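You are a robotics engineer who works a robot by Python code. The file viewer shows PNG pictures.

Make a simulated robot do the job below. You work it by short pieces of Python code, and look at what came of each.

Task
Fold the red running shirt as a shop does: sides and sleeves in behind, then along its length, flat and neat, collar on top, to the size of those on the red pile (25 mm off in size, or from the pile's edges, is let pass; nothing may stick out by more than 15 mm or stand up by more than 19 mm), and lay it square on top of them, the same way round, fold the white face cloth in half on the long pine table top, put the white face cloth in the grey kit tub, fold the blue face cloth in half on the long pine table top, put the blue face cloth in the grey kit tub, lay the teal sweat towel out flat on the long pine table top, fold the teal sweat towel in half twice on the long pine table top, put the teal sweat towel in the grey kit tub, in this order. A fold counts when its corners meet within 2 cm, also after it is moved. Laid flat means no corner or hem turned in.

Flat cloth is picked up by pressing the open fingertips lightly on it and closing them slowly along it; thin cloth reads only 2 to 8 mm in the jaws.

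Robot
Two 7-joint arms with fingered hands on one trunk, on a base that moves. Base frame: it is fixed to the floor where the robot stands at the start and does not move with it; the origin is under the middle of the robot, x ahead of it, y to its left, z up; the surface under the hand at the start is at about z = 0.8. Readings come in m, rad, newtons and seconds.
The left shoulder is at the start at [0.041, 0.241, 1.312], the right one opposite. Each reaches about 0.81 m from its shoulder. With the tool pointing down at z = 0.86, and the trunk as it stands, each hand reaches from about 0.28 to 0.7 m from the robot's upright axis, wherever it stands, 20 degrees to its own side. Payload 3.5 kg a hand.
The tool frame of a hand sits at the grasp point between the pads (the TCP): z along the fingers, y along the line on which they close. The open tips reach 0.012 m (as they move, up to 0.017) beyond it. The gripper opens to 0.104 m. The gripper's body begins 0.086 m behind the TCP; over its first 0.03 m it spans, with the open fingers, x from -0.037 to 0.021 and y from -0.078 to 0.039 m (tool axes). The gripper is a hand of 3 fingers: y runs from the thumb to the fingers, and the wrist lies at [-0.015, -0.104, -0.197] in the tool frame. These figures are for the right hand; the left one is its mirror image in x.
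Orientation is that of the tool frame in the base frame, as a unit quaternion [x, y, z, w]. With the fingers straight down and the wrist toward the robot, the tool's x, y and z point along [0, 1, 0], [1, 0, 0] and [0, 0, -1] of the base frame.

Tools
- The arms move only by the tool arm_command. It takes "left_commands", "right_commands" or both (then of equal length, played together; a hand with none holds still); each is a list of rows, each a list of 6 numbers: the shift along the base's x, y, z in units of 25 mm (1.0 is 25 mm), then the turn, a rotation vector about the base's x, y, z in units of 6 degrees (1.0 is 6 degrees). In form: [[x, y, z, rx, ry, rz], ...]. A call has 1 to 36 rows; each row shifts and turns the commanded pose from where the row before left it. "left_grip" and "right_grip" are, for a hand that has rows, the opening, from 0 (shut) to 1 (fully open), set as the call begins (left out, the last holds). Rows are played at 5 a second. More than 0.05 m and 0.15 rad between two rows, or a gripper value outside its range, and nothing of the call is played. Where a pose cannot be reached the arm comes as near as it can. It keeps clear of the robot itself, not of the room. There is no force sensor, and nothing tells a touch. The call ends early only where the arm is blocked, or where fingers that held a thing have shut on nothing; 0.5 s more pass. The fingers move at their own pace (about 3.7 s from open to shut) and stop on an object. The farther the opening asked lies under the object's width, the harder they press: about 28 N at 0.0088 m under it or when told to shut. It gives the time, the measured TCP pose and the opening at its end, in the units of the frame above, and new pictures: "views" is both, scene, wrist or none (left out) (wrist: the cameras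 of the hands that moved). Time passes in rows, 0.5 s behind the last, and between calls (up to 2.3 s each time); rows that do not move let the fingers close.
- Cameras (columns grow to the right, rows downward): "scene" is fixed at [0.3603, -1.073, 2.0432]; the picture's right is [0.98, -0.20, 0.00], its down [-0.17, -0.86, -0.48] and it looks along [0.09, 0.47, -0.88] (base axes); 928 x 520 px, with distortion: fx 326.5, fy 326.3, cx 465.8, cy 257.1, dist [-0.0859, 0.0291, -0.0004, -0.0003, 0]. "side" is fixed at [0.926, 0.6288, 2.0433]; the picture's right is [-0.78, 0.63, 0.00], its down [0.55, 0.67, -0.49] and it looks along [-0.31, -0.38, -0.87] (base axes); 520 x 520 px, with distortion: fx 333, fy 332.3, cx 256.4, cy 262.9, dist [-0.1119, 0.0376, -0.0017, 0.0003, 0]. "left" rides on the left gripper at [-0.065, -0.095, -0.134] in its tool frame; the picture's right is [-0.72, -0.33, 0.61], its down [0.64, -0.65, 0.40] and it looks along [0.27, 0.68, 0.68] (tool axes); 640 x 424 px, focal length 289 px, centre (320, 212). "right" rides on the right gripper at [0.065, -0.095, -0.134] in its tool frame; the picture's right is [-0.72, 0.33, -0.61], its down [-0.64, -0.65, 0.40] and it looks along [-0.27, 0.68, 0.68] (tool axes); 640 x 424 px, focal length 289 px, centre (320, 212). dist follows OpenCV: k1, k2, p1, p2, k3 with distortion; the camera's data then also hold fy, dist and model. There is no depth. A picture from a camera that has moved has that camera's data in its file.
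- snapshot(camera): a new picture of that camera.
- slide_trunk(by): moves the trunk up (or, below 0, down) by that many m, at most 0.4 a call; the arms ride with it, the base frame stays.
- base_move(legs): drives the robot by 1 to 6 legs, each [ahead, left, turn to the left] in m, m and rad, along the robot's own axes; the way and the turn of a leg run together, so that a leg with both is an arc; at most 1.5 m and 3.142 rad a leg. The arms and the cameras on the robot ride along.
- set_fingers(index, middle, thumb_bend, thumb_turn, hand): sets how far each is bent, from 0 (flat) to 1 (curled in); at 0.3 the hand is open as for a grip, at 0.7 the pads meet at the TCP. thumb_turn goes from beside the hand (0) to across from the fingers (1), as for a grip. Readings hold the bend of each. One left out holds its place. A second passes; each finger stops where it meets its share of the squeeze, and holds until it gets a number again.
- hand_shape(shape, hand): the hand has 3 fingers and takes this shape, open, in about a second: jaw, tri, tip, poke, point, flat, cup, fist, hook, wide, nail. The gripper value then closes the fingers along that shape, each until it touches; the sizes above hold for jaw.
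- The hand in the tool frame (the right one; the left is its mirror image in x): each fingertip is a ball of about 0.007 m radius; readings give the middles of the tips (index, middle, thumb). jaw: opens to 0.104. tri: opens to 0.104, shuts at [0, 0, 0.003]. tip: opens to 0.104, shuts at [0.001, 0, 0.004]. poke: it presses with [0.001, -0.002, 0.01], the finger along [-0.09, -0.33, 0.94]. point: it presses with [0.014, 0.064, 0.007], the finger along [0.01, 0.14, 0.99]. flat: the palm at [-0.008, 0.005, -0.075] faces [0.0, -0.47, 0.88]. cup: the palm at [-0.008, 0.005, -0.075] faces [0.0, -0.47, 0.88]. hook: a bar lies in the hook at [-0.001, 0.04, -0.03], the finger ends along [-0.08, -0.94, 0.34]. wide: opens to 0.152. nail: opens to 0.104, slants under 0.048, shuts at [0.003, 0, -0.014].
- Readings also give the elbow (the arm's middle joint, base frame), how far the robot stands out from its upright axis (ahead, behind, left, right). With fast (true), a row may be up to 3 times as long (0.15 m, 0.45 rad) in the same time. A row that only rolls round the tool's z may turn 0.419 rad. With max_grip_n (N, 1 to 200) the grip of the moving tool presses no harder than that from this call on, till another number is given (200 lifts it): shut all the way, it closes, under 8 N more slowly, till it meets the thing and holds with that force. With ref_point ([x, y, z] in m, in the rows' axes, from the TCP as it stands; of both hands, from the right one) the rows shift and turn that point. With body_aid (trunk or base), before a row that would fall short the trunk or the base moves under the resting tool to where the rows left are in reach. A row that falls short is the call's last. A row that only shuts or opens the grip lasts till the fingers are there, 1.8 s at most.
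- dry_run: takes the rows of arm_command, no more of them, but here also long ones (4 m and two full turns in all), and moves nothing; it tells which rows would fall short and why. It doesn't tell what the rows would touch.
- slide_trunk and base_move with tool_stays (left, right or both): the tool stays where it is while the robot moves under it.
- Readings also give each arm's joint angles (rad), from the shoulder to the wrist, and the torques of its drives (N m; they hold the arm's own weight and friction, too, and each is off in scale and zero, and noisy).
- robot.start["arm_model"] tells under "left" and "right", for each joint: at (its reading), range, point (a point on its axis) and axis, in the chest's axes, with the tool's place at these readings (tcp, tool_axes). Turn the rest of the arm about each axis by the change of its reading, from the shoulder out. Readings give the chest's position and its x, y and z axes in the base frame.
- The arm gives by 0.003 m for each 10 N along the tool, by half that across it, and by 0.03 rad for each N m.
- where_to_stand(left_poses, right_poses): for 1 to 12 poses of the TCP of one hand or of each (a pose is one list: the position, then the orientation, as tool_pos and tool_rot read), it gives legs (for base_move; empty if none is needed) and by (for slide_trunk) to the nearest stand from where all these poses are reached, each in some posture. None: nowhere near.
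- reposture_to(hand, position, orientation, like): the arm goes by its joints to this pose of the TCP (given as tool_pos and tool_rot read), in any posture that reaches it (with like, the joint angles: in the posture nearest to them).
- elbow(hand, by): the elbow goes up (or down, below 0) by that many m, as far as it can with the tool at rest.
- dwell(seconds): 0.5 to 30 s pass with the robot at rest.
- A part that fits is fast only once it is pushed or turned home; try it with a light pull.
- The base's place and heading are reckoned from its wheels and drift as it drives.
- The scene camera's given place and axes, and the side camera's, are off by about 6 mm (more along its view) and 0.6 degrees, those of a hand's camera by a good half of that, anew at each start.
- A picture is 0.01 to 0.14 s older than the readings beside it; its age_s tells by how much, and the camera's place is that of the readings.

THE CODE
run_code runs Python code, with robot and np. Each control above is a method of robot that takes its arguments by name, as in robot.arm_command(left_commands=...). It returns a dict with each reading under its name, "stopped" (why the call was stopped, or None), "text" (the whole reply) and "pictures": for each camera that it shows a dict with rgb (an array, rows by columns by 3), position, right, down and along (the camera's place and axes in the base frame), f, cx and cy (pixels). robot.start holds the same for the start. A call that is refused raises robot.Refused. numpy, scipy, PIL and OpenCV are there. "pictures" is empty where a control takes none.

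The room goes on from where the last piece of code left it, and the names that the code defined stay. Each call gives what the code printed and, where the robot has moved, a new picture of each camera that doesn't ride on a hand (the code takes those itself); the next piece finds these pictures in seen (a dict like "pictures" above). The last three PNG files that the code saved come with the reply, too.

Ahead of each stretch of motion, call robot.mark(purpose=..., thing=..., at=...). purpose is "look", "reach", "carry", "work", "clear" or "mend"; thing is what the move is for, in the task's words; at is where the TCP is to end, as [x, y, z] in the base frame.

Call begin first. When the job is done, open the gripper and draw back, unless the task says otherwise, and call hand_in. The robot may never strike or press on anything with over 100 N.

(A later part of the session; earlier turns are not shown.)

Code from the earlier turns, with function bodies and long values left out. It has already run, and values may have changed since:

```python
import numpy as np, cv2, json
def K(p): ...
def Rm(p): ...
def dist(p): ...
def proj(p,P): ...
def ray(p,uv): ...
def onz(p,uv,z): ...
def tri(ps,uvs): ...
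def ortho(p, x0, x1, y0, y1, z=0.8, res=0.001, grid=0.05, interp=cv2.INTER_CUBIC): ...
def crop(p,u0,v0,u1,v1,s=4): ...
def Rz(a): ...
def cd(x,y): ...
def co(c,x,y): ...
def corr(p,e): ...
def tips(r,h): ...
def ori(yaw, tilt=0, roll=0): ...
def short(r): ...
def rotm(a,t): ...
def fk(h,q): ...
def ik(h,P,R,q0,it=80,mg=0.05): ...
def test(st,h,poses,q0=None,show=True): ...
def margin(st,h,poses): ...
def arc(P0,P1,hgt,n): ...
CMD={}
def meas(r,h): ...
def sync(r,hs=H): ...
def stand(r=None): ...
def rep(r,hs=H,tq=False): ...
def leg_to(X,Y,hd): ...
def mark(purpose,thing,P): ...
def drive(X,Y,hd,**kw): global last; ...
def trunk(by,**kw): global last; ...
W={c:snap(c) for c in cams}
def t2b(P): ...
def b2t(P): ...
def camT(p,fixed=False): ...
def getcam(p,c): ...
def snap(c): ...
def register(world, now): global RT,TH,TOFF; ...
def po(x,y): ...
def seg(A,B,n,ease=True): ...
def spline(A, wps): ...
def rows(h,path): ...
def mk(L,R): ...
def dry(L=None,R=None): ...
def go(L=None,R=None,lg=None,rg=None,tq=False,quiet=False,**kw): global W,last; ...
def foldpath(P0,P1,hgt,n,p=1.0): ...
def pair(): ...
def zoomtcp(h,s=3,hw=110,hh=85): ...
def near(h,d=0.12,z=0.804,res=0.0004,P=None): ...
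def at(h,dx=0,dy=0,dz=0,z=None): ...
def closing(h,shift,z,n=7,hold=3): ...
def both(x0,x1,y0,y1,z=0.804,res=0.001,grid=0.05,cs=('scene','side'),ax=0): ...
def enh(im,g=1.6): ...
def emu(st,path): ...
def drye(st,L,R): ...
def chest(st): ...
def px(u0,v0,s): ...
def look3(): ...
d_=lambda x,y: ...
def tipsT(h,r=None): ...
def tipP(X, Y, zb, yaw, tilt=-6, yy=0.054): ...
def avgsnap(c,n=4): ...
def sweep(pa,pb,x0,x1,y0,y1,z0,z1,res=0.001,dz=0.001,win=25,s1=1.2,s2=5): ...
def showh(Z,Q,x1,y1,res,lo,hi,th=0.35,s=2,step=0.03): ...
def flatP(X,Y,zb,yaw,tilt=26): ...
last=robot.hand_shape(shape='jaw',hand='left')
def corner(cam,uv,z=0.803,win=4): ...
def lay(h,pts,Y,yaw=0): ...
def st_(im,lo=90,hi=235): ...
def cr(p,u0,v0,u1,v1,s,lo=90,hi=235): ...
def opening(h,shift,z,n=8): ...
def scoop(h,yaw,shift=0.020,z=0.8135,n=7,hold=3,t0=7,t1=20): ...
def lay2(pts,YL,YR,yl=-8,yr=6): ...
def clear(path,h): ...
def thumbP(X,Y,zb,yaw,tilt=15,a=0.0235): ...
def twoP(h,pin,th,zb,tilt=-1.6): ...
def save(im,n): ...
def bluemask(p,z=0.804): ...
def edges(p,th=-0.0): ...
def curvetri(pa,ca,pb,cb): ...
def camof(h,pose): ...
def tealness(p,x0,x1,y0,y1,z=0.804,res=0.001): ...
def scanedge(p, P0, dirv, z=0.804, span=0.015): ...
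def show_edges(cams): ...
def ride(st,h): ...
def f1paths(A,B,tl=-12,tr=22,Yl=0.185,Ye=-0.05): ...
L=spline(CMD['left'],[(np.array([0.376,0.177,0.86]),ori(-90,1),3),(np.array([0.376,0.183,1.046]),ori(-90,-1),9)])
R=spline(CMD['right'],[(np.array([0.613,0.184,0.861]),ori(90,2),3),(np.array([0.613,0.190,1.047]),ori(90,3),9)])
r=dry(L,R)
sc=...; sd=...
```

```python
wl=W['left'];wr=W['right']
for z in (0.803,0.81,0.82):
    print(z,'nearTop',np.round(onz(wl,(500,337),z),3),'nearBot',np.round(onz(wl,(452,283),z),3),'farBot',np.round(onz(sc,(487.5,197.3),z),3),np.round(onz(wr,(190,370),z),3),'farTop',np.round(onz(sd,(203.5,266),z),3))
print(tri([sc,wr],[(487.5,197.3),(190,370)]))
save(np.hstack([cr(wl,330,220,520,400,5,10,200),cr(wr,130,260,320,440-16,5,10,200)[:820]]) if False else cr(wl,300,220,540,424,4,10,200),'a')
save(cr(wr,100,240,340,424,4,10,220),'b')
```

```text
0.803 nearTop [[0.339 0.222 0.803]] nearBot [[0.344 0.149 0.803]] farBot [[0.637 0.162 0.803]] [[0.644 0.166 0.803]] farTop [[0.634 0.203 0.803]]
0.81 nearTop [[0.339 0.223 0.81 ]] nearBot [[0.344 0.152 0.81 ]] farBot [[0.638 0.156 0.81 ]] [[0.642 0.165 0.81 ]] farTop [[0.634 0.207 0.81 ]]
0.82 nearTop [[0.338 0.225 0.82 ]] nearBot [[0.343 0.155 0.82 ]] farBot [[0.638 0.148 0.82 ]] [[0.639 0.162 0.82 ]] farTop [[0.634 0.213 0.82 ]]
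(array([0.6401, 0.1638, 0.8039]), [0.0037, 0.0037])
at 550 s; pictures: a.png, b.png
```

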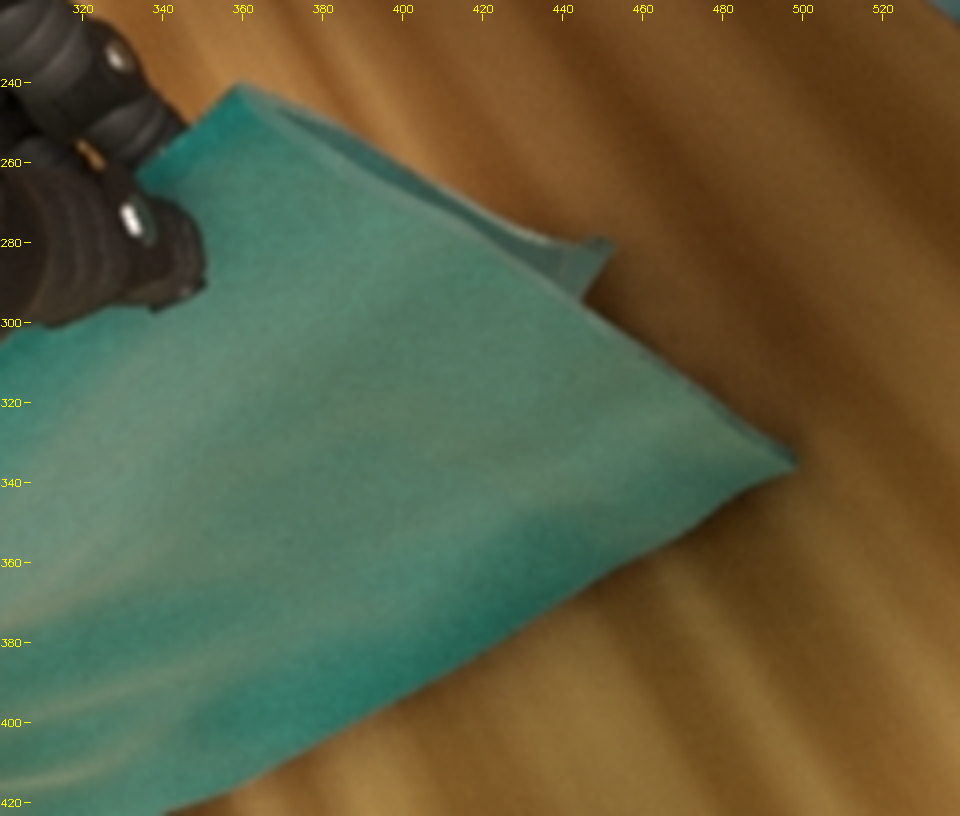

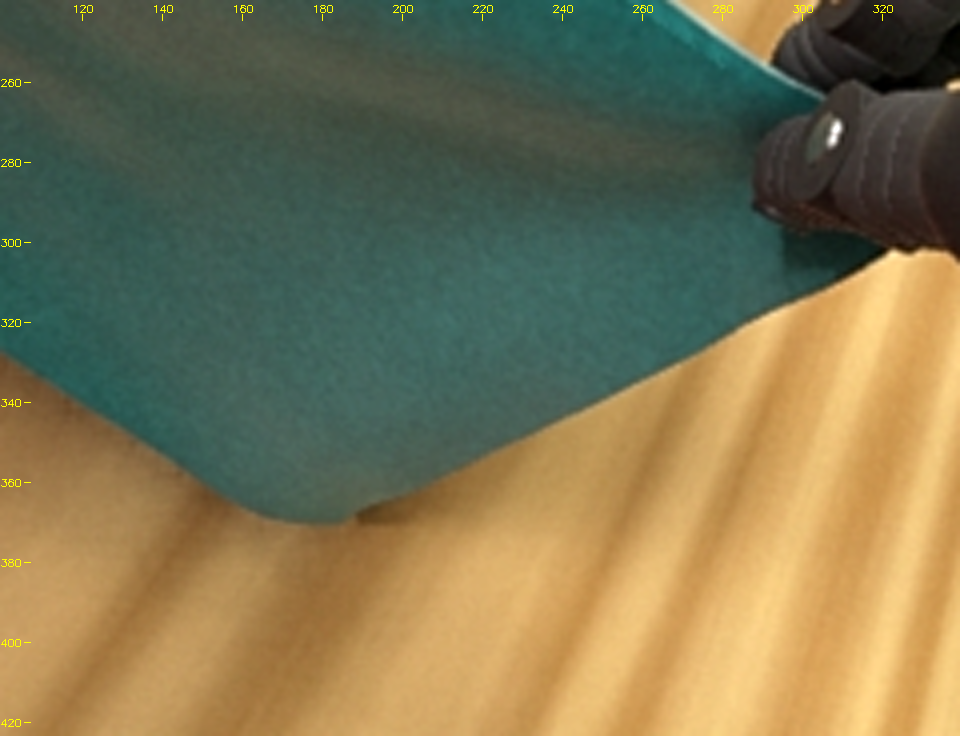

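```python
L=seg(CMD['left'],(np.array([0.375,0.185,1.076]),ori(-90,-1)),3)
R=seg(CMD['right'],(np.array([0.613,0.192,1.077]),ori(90,4)),3)
r=dry(L,R)
if 'fall short' not in r['text']:
    mark('work','teal sweat towel',L[-1][0])
    go(L,R,views='wrist')
    wl=snap('left');wr=snap('right')
    save(np.hstack([wl['rgb'],wr['rgb']]),'a')
    sc=avgsnap('scene',2); sd=avgsnap('side',2)
    save(np.hstack([cr(sc,400,120,520,250,6,0,200),cr(sd,170,190,300,320,6,20,220)]),'b')
    save(np.hstack([cr(wl,320,220,520,400,4,10,200),cr(wr,120,244,320,424,4,10,220)]),'c')
```

```text
every row is in reach
left fingertips at the last pose, as now bent (base frame): [[0.413, 0.045, 1.073], [0.427, 0.038, 1.072], [0.424, 0.056, 1.073]]
right fingertips at the last pose, as now bent (base frame): [[0.639, -0.029, 1.073], [0.652, -0.034, 1.073], [0.639, -0.045, 1.072]]
t 551.5 stopped None stand [ 0.03   0.151 -0.117 -0.185]
  left [0.3749 0.1844 1.0768] d(mm) [-0.1 -0.6  0.8] drot [ 0.1 -0.1  0.1] w 0.0 tipz [1.0655 1.0641 1.066 ] q [ 1.53  0.36 -0.7   2.15  1.7  -1.73  0.16]
  right [0.6127 0.192  1.0771] d(mm) [-0.3  0.   0.1] drot [ 0.1 -0.   0. ] w 0.0 tipz [1.0668 1.067  1.0645] q [ 1.75 -0.01 -0.8   0.85  1.52 -1.6  -0.72]
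at 552 s; pictures: scene, side, a.png, b.png, c.png
```

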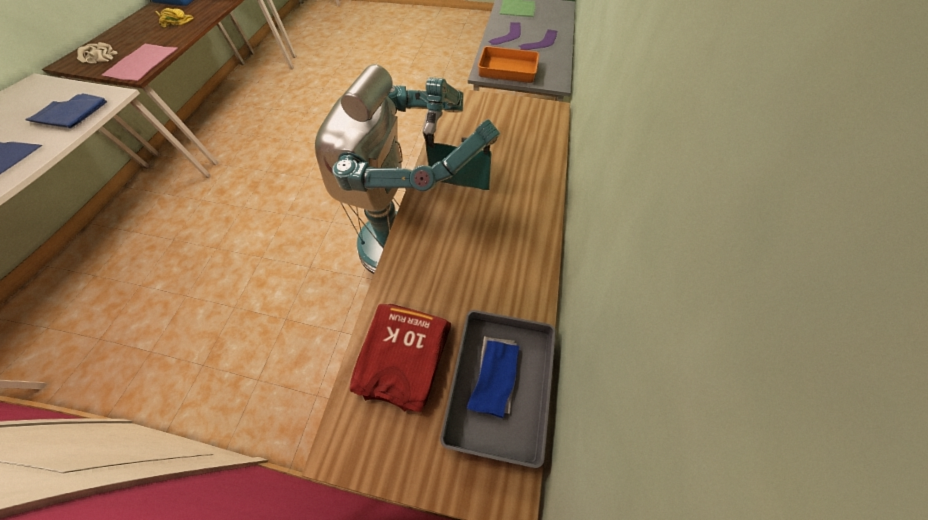

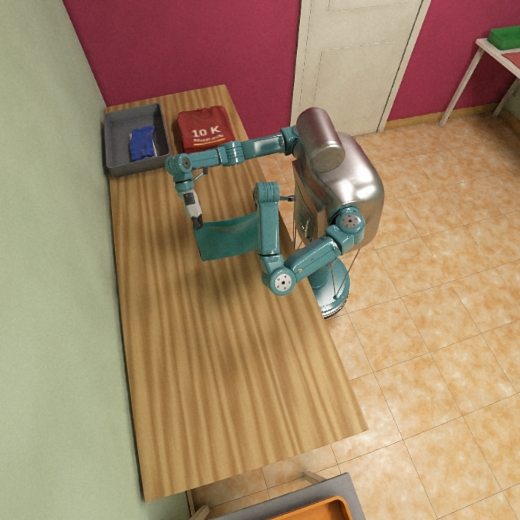

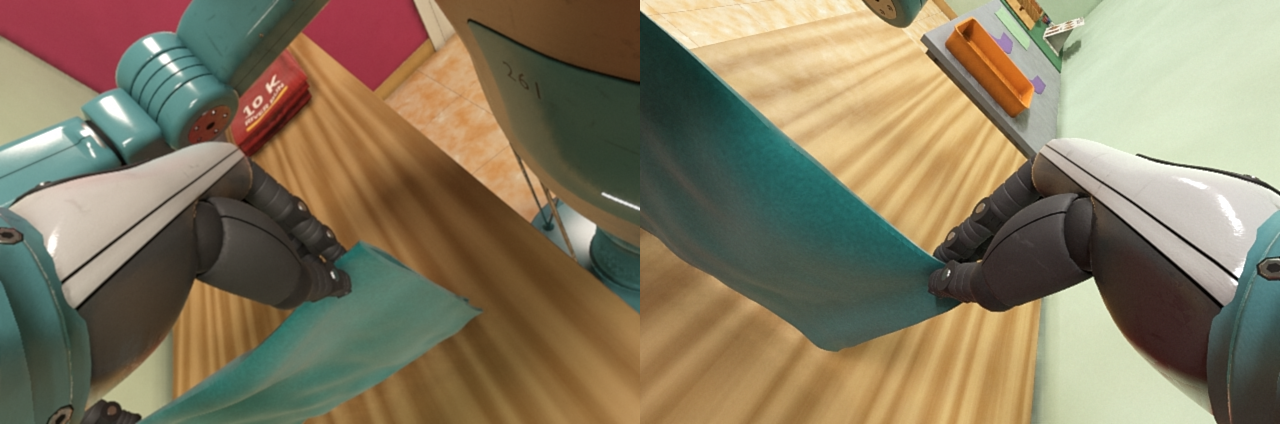

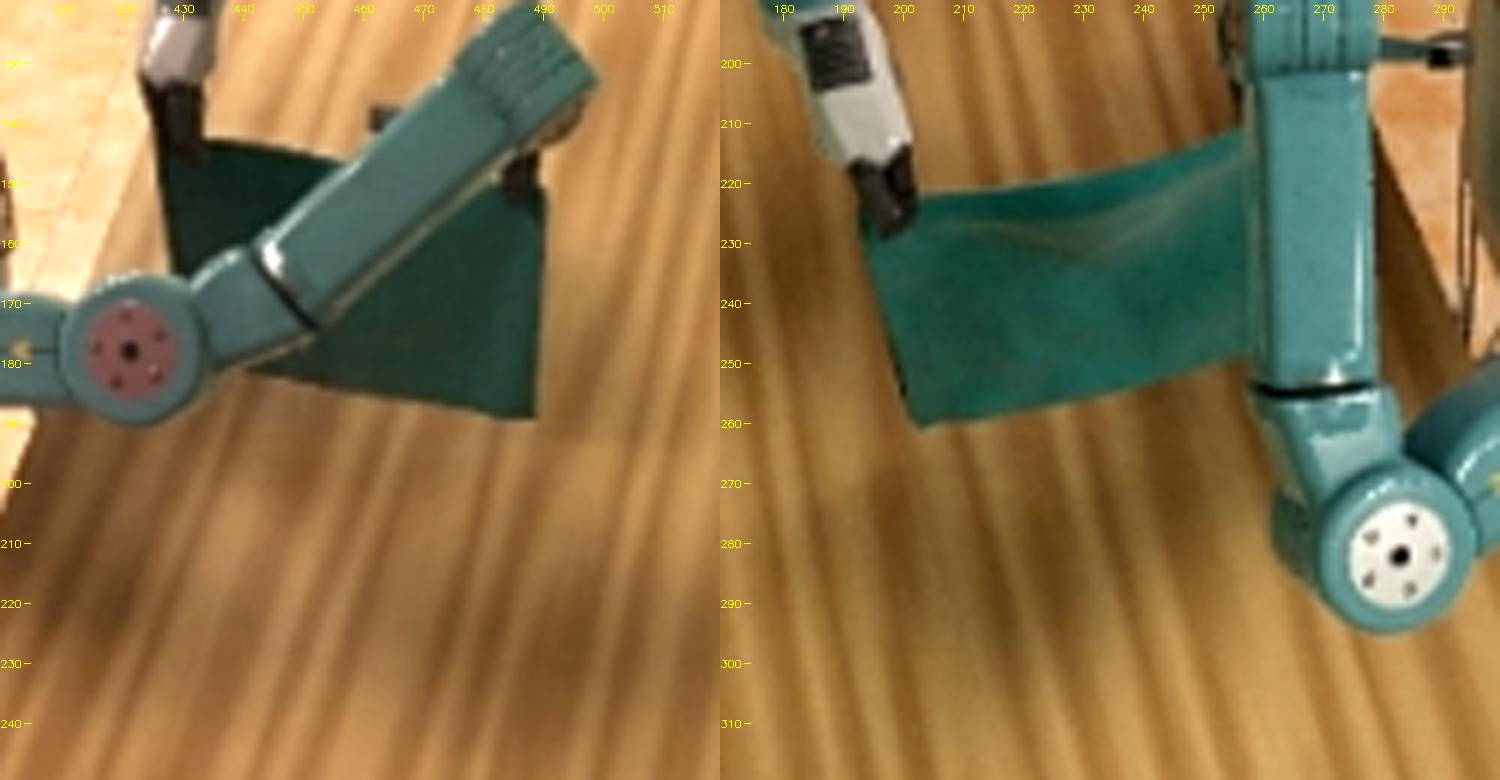

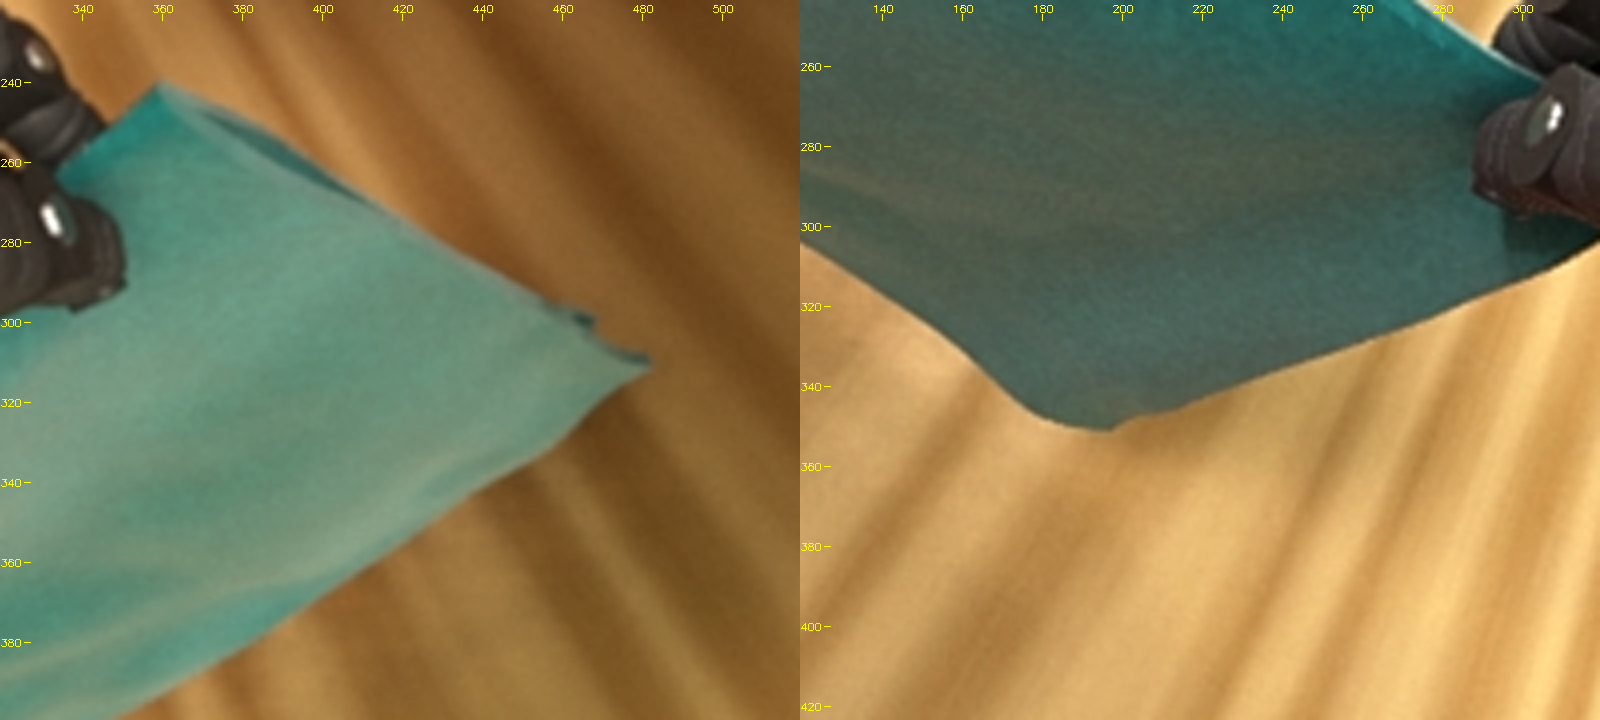

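```python
def lay1(pts):
    L=spline(CMD['left'],[(np.array([0.375,0.185+d,z]),ori(-90,tl),n) for d,z,tl,tr,n in pts])
    R=spline(CMD['right'],[(np.array([0.613,0.192+d,z+0.001]),ori(90,tr),n) for d,z,tl,tr,n in pts])
    return L,R
P1=[(-0.018,1.053,-2,5,2),(-0.058,1.028,-3,7,3),(-0.105,0.985,-5,10,3)]
P2=[(-0.165,0.925,-9,15,4),(-0.225,0.864,-13,20,4),(-0.255,0.835,-16,23,3)]
L,R=lay1(P1+P2);r=dry(L,R);print(margin(stand(),'left',L),margin(stand(),'right',R))
if 'fall short' not in r['text']:
    L,R=lay1(P1)
    mark('work','teal sweat towel',(0.375,-0.07,0.835))
    go(L,R,views='wrist')
    wl=W['left'];wr=W['right']
    save(np.hstack([wl['rgb'],wr['rgb']]),'a')
    sc=avgsnap('scene',2); sd=avgsnap('side',2)
    save(np.hstack([cr(sc,400,130,520,260,6,0,200),cr(sd,170,180,300,310,6,20,220)]),'b')
```

```text
every row is in reach
left fingertips at the last pose, as now bent (base frame): [[0.319, -0.191, 0.831], [0.334, -0.198, 0.83], [0.33, -0.18, 0.835]]
right fingertips at the last pose, as now bent (base frame): [[0.545, -0.265, 0.834], [0.558, -0.27, 0.834], [0.546, -0.28, 0.828]]
0.07468945829787144 0.023895032978551667
t 554.6 stopped None stand [ 0.03   0.151 -0.117 -0.187]
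  left [0.3747 0.0795 0.9853] d(mm) [-0.3 -0.5  0.3] drot [-0.3  0.2  0. ] w 0.0 tipz [0.9738 0.9722 0.9752] q [ 1.49  0.14 -1.07  2.02  1.39 -1.54  0.2 ]
  right [0.6124 0.087  0.9862] d(mm) [-0.6 -0.   0.2] drot [ 0.2 -0.  -0.1] w 0.0 tipz [0.9762 0.9765 0.9725] q [ 1.42  0.31 -0.7   1.21  1.58 -1.56 -0.83]
at 555 s; pictures: scene, side, a.png, b.png
```

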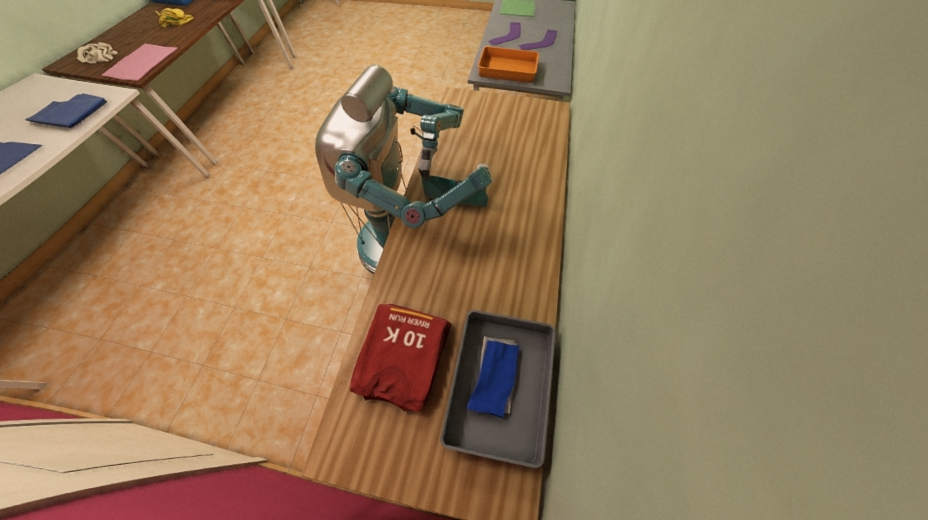

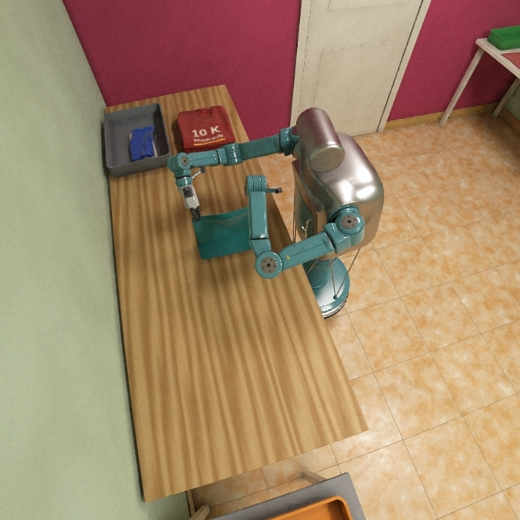

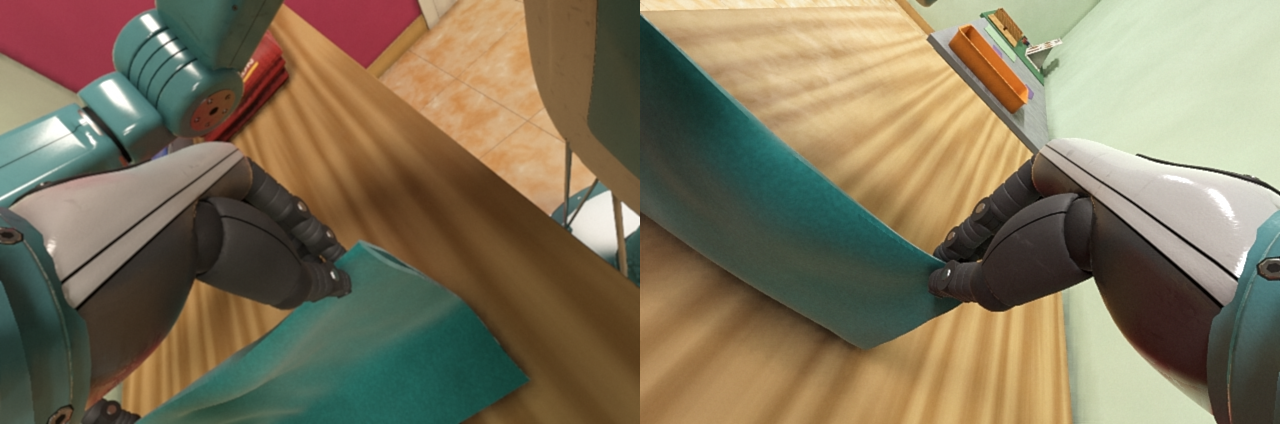

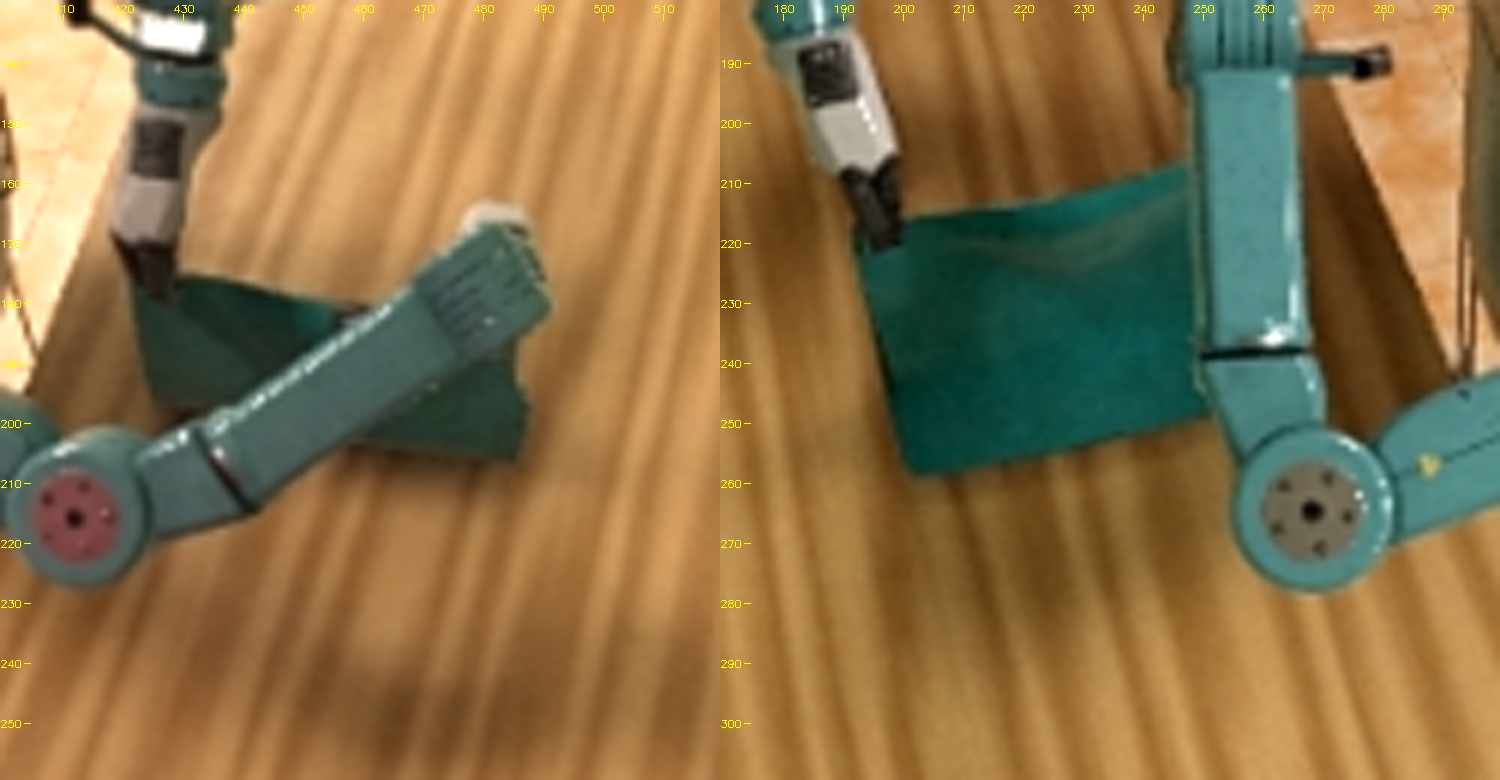

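```python
L,R=lay1(P2)
go(L,R,views='wrist')
wl=W['left'];wr=W['right']
save(np.hstack([wl['rgb'],wr['rgb']]),'a')
sc=avgsnap('scene',2); sd=avgsnap('side',2)
save(np.hstack([ortho(sc,0.25,0.72,-0.17,0.28,z=0.806,res=0.0006),ortho(sd,0.25,0.72,-0.17,0.28,z=0.806,res=0.0006)]),'b')
```

```text
t 557.5 stopped None stand [ 0.03   0.151 -0.117 -0.186]
  left [ 0.3745 -0.07    0.8355] d(mm) [-0.5  0.   0.5] drot [0.  0.1 0.1] w 0.0 tipz [0.8234 0.8216 0.8276] q [ 1.53 -0.37 -1.58  1.28  1.31 -1.22  0.08]
  right [ 0.6125 -0.0625  0.8367] d(mm) [-0.5  0.5  0.7] drot [-0.  -0.3  0.1] w 0.0 tipz [0.8274 0.827  0.8209] q [ 1.1   0.51 -0.52  0.9   1.76 -1.58 -1.48]
at 557 s; pictures: scene, side, a.png, b.png
```

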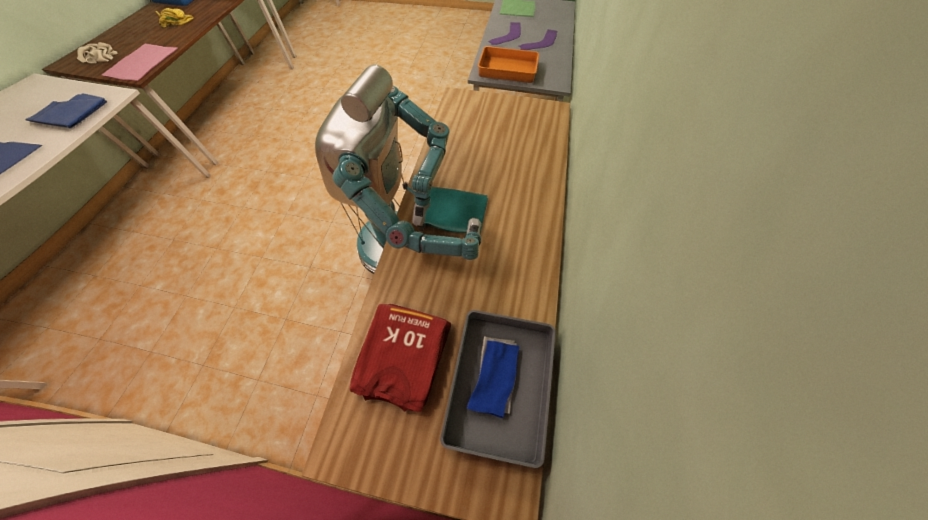

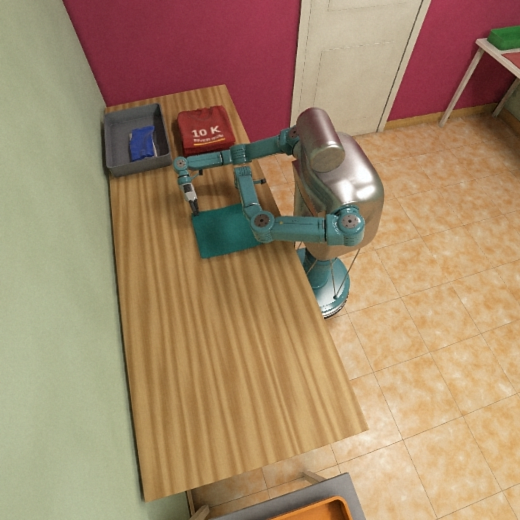

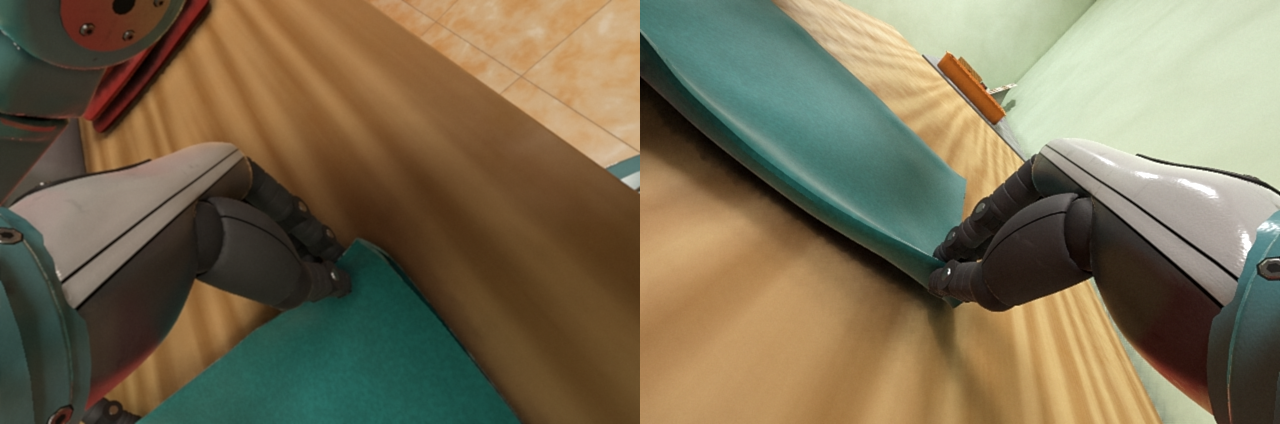

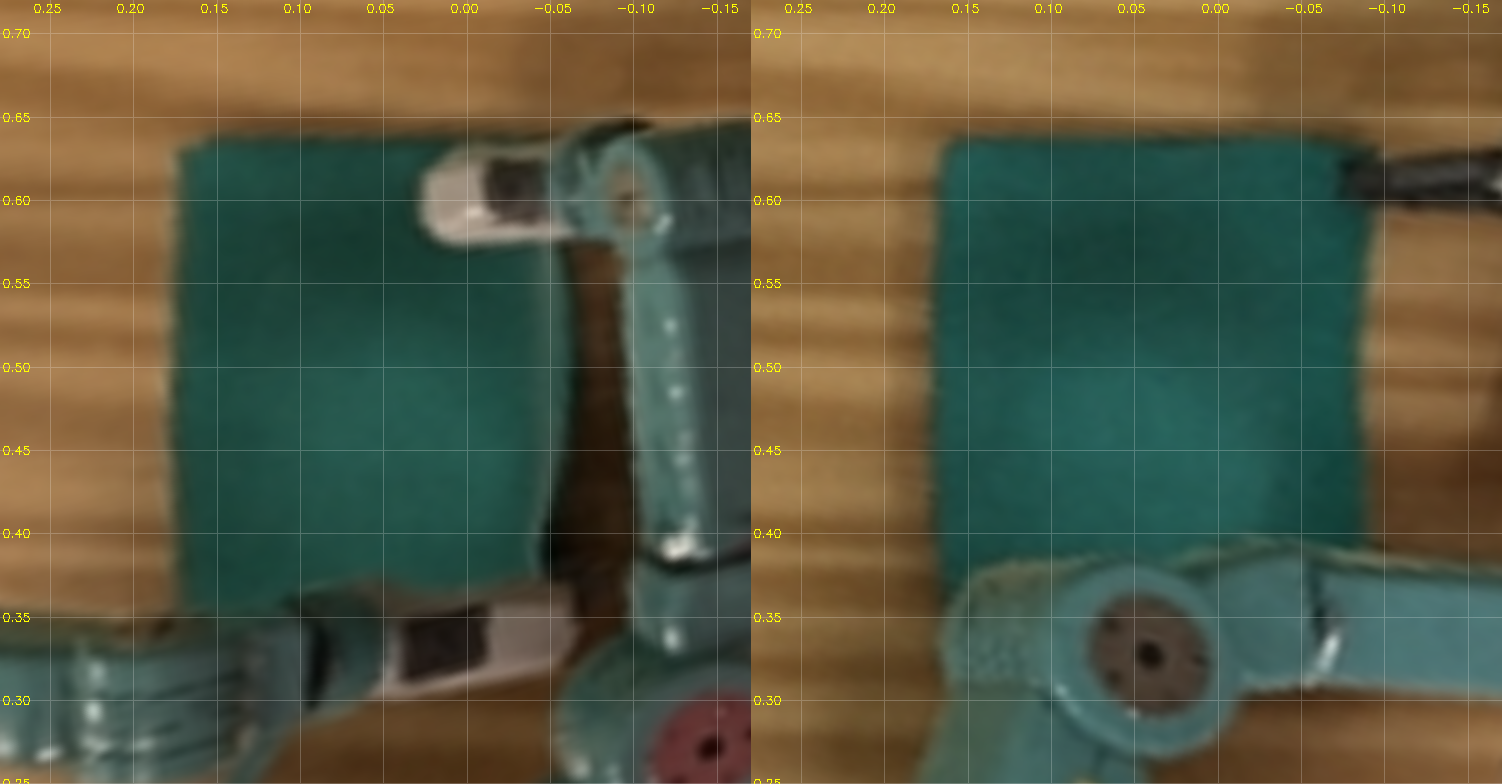

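```python
L=spline(CMD['left'],[(np.array([0.375,-0.076,0.836]),ori(-90,-16),4),(np.array([0.375,-0.088,0.846]),ori(-90,-14),4),(np.array([0.385,-0.06,0.905]),ori(-84,-6),4)])
R=spline(CMD['right'],[(np.array([0.613,-0.069,0.837]),ori(90,23),4),(np.array([0.613,-0.081,0.847]),ori(90,21),4),(np.array([0.613,-0.07,0.905]),ori(84,12),4)])
L+=spline(L[-1],[(np.array([0.48,0.14,0.935]),ori(-48,0),7),(np.array([0.63,0.28,0.94]),ori(-12,4),7)])
R+=spline(R[-1],[(np.array([0.625,-0.04,0.935]),ori(48,7),7),(np.array([0.63,0.02,0.94]),ori(12,4),7)])
r=dry(L,R)
if 'fall short' not in r['text']:
    mark('clear','teal sweat towel',L[-1][0])
    try: go(L,R,0.45,0.45,views='wrist')
    except RuntimeError as e: print(e)
    sc=avgsnap('scene',3); sd=avgsnap('side',3)
    save(np.hstack([ortho(sc,0.25,0.72,-0.17,0.28,z=0.806,res=0.0006),ortho(sd,0.25,0.72,-0.17,0.28,z=0.806,res=0.0006)]),'b')
    save(np.hstack([W['left']['rgb'],W['right']['rgb']]),'a')
```

```text
every row is in reach
left fingertips at the last pose, as now bent (base frame): [[0.692, 0.033, 0.937], [0.702, 0.045, 0.936], [0.683, 0.046, 0.936]]
right fingertips at the last pose, as now bent (base frame): [[0.601, -0.194, 0.937], [0.599, -0.208, 0.936], [0.585, -0.198, 0.936]]
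t 564.5 stopped None stand [ 0.03   0.151 -0.117 -0.186]
  left [0.6291 0.2798 0.9409] d(mm) [-0.9 -0.2  0.9] drot [-0.1  0.2 -0.2] w 0.0442 tipz [0.9313 0.9322 0.9278] q [ 1.64  0.67 -1.37  1.82  0.92 -1.27  0.96]
  right [0.6295 0.0204 0.9405] d(mm) [-0.5  0.4  0.5] drot [ 0.  -0.3 -0. ] w 0.0463 tipz [0.9319 0.9323 0.9284] q [ 1.21  0.48 -0.79  1.82  0.65 -1.58  0.66]
at 565 s; pictures: scene, side, b.png, a.png
```

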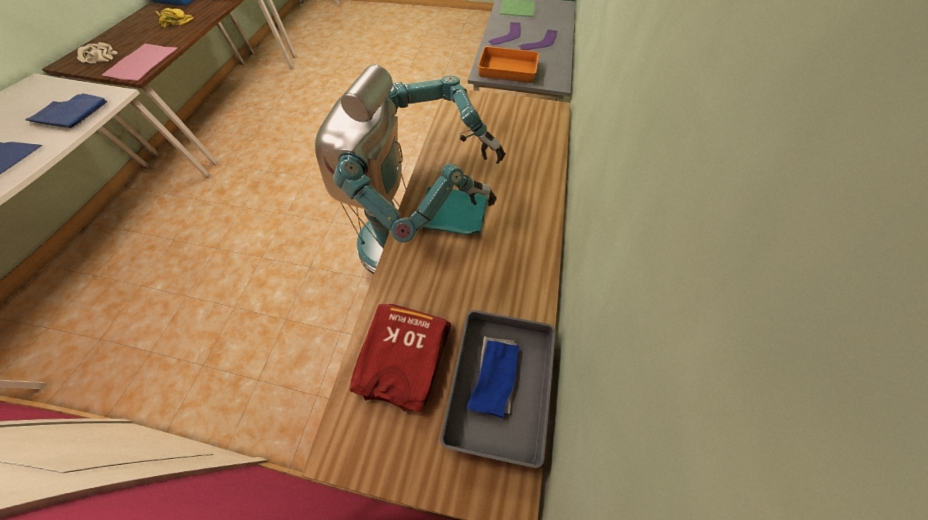

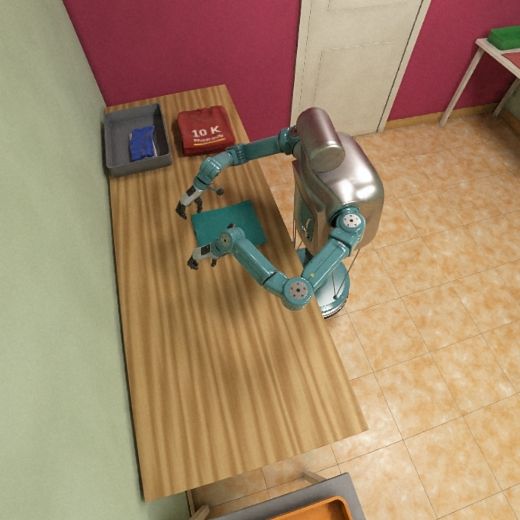

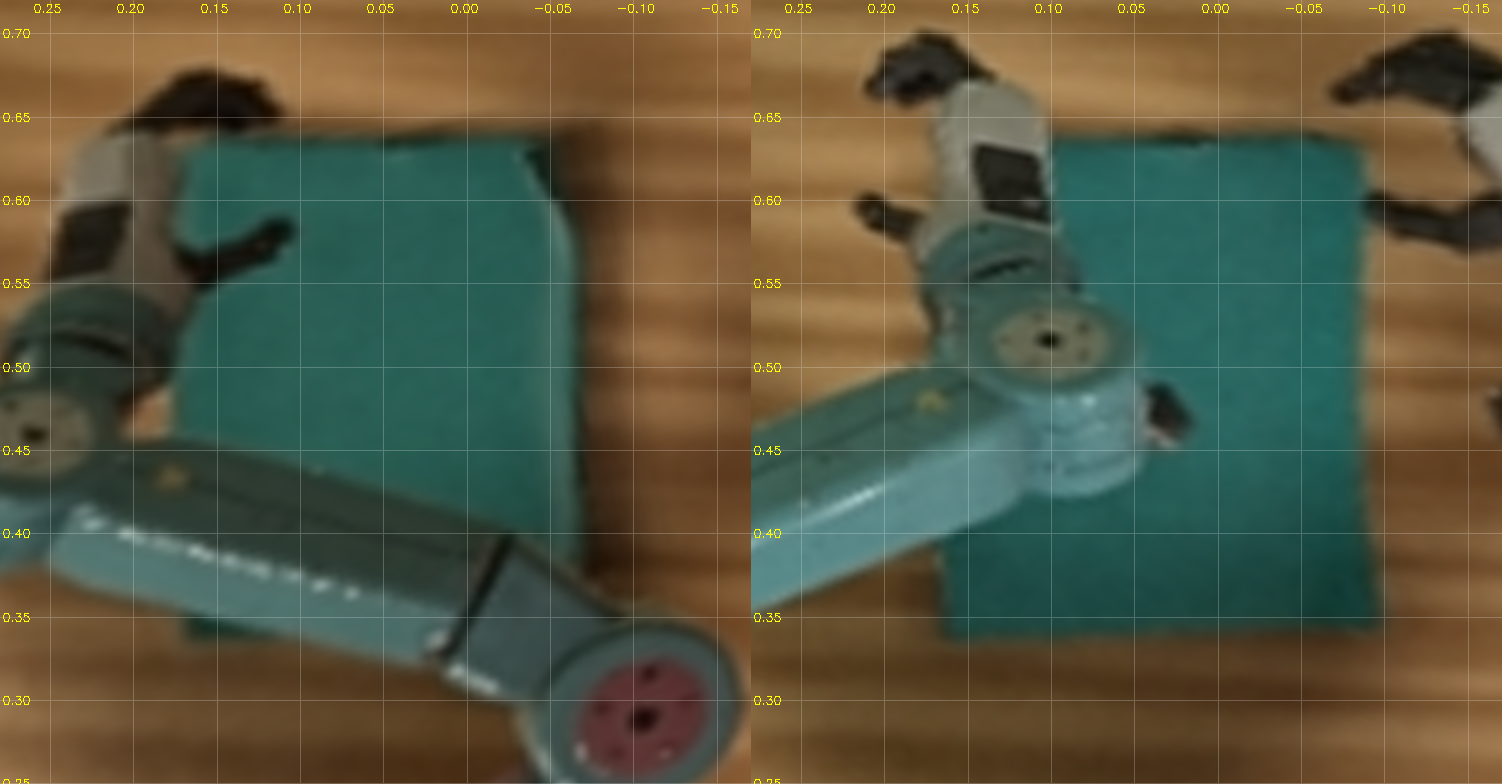

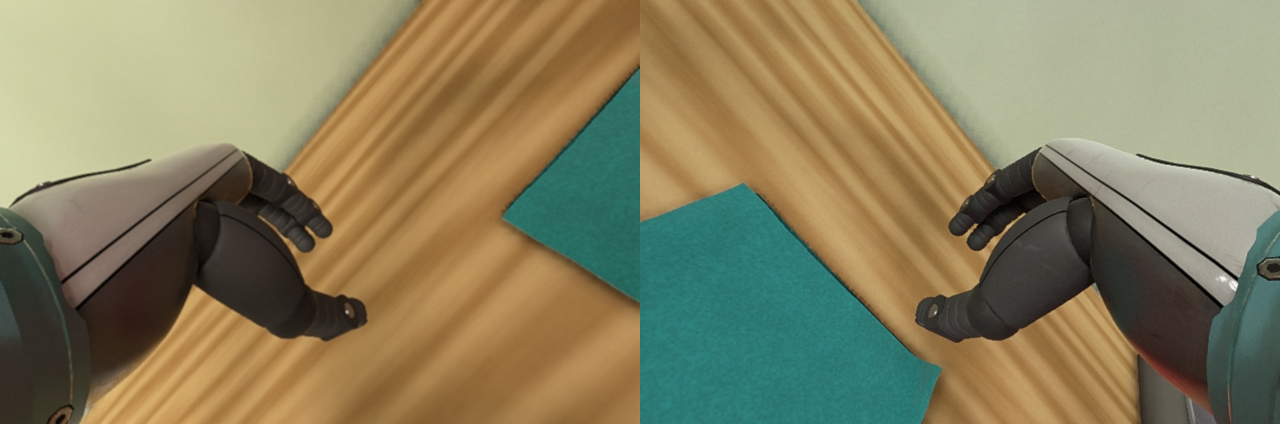

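```python
wl=avgsnap('left',3);wr=avgsnap('right',3);sc=avgsnap('scene',5); sd=avgsnap('side',5)
save(np.hstack([cr(sc,410,180,500,245,10,20,200),cr(sd,185,190,275,255,10,20,200)]),'a')
save(np.hstack([cr(wl,460,100,640,330,4,10,220),cr(wr,80,170,330,400,4,10,220)]),'b')
print(tri([wl,wr],[(503,216),(104,183)]))
```

```text
(array([0.634 , 0.1682, 0.8136]), [0.001, 0.001])
at 565 s; pictures: a.png, b.png
```

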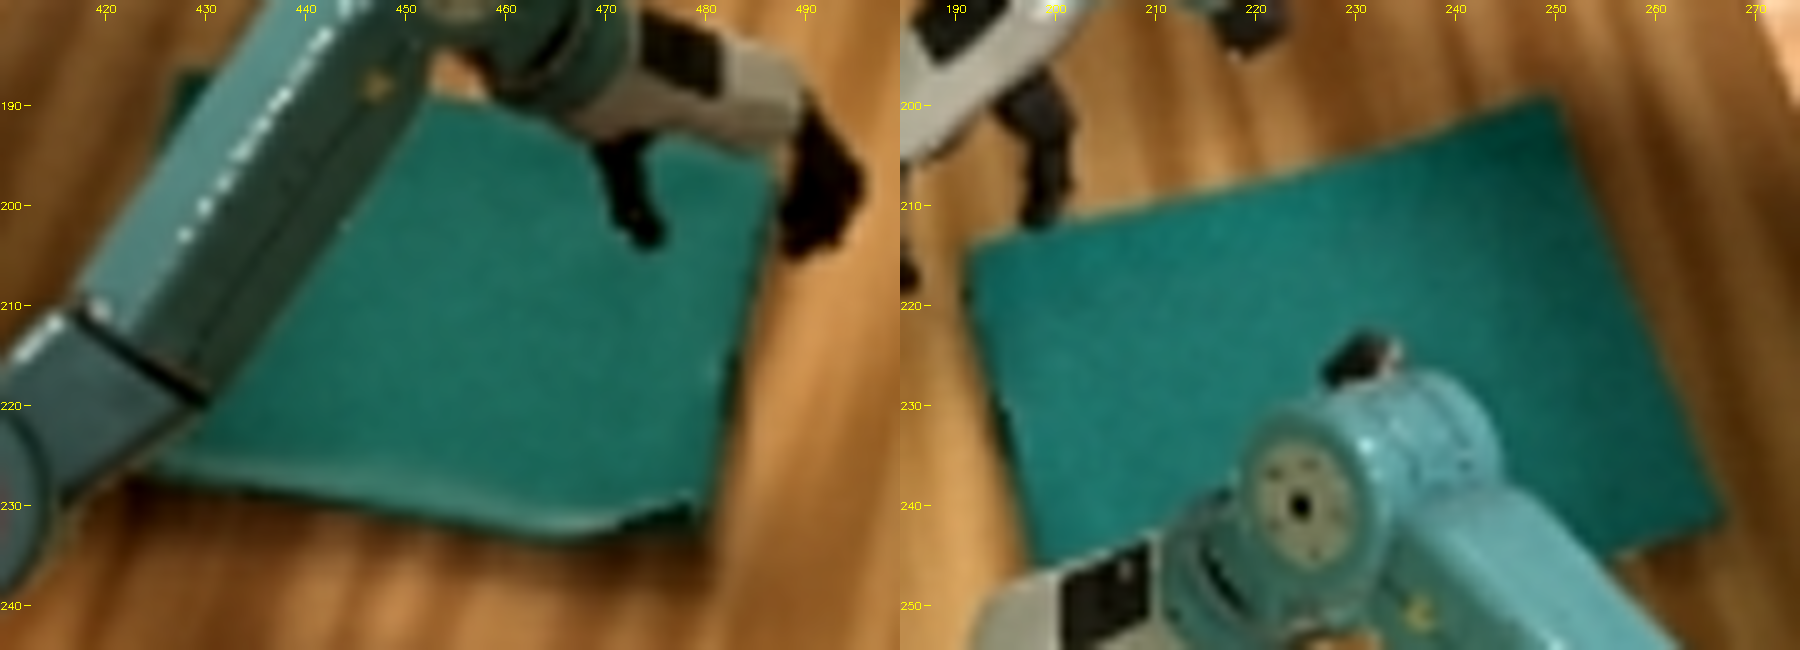

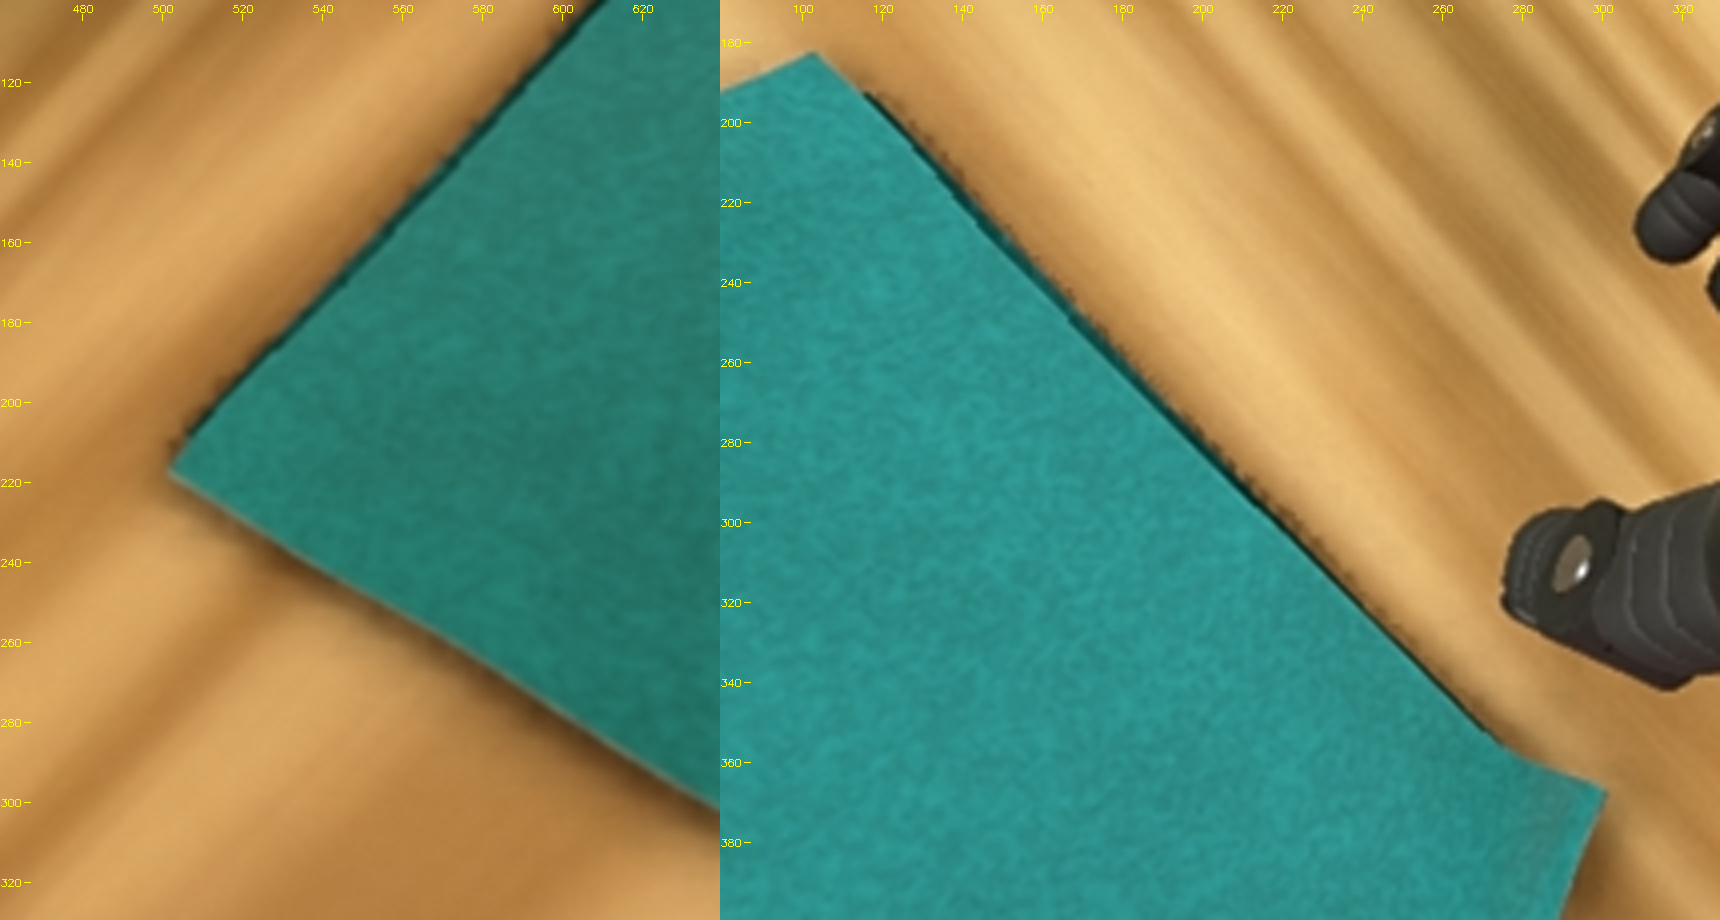

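```python
def f2paths(st,yl=-6,yr=6,te=62,ye=14):
    A=ride(st,'left');B=ride(st,'right');out=[]
    for h,S,Y,yw,s in (('left',A,0.145,yl,-1),('right',B,-0.042,yr,1)):
        wps=[((0.492,Y,0.818),ori(0,1.5),4),((0.42,Y,0.965),ori(yw,12),4),((0.35,Y,0.91),ori(yw,20),2),((0.27,Y,0.835),ori(yw*1.5,34),3),((0.25,Y,0.85),ori(yw*1.5,40),2),((0.262,Y,0.812),ori(s*ye,te),4),((0.222,Y,0.808),ori(s*ye,te),2),((0.25,Y,0.9),ori(s*ye,50),3),((0.45,Y,1.02),ori(s*6,34),5)]
        out.append(spline(S,[(np.array(p),r_,n) for p,r_,n in wps]))
    return out
for st in [(-0.19,0.05,0,-0.186),(-0.17,0.05,0,-0.186),(-0.21,0.05,0,-0.186)]:
    L,R=f2paths(st)
    print(st,'margins',round(margin(st,'left',L),3),round(margin(st,'right',R),3),len(L))
    r=dry(emu(st,L),emu(st,R))
print({k:v for k,v in last.items() if 'stands' in k or 'elbow' in k or 'chest' in k})
```

```text
(-0.19, 0.05, 0, -0.186) margins -0.011 -0.01 29
every row is in reach
left fingertips at the last pose, as now bent (base frame): [[0.738, -0.026, 1.034], [0.746, -0.011, 1.035], [0.696, 0.003, 1.0]]
right fingertips at the last pose, as now bent (base frame): [[0.675, -0.182, 1.034], [0.671, -0.199, 1.034], [0.624, -0.174, 1.0]]
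(-0.17, 0.05, 0, -0.186) margins -0.025 -0.024 29
left hand would fall short: row 24, 25, 26 (row 24: joint 4 at its end (1 is at the shoulder); short by 0.009 m and 0.017 rad; another posture of the arm reaches the last pose; with body_aid the robot looks for a place from which the rows are in reach)
right hand would fall short: row 24, 25, 26 (row 24: joint 4 at its end (1 is at the shoulder); short by 0.008 m and 0.017 rad; another posture of the arm reaches the last pose; with body_aid the robot looks for a place from which the rows are in reach)
left fingertips at the last pose, as now bent (base frame): [[0.719, -0.018, 1.034], [0.728, -0.004, 1.035], [0.677, 0.011, 1.0]]
right fingertips at the last pose, as now bent (base frame): [[0.656, -0.174, 1.034], [0.652, -0.191, 1.034], [0.605, -0.166, 1.0]]
(-0.21, 0.05, 0, -0.186) margins 0.004 0.005 29
every row is in reach
left fingertips at the last pose, as now bent (base frame): [[0.756, -0.033, 1.034], [0.765, -0.018, 1.035], [0.714, -0.004, 1.0]]
right fingertips at the last pose, as now bent (base frame): [[0.693, -0.189, 1.034], [0.689, -0.206, 1.034], [0.643, -0.181, 1.0]]
{'left_elbow': [0.557, 0.392, 1.095], 'right_elbow': [0.265, -0.319, 0.993], 'stands out': [0.67, 0.24, 0.47, 0.44], 'chest position': [0.1535, 0.1157, 1.1272], 'chest axes': [[0.9098, -0.3642, -0.1992], [0.3716, 0.9284, 0.0], [0.1849, -0.074, 0.98]]}
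at 565 s; pictures: scene, side
```

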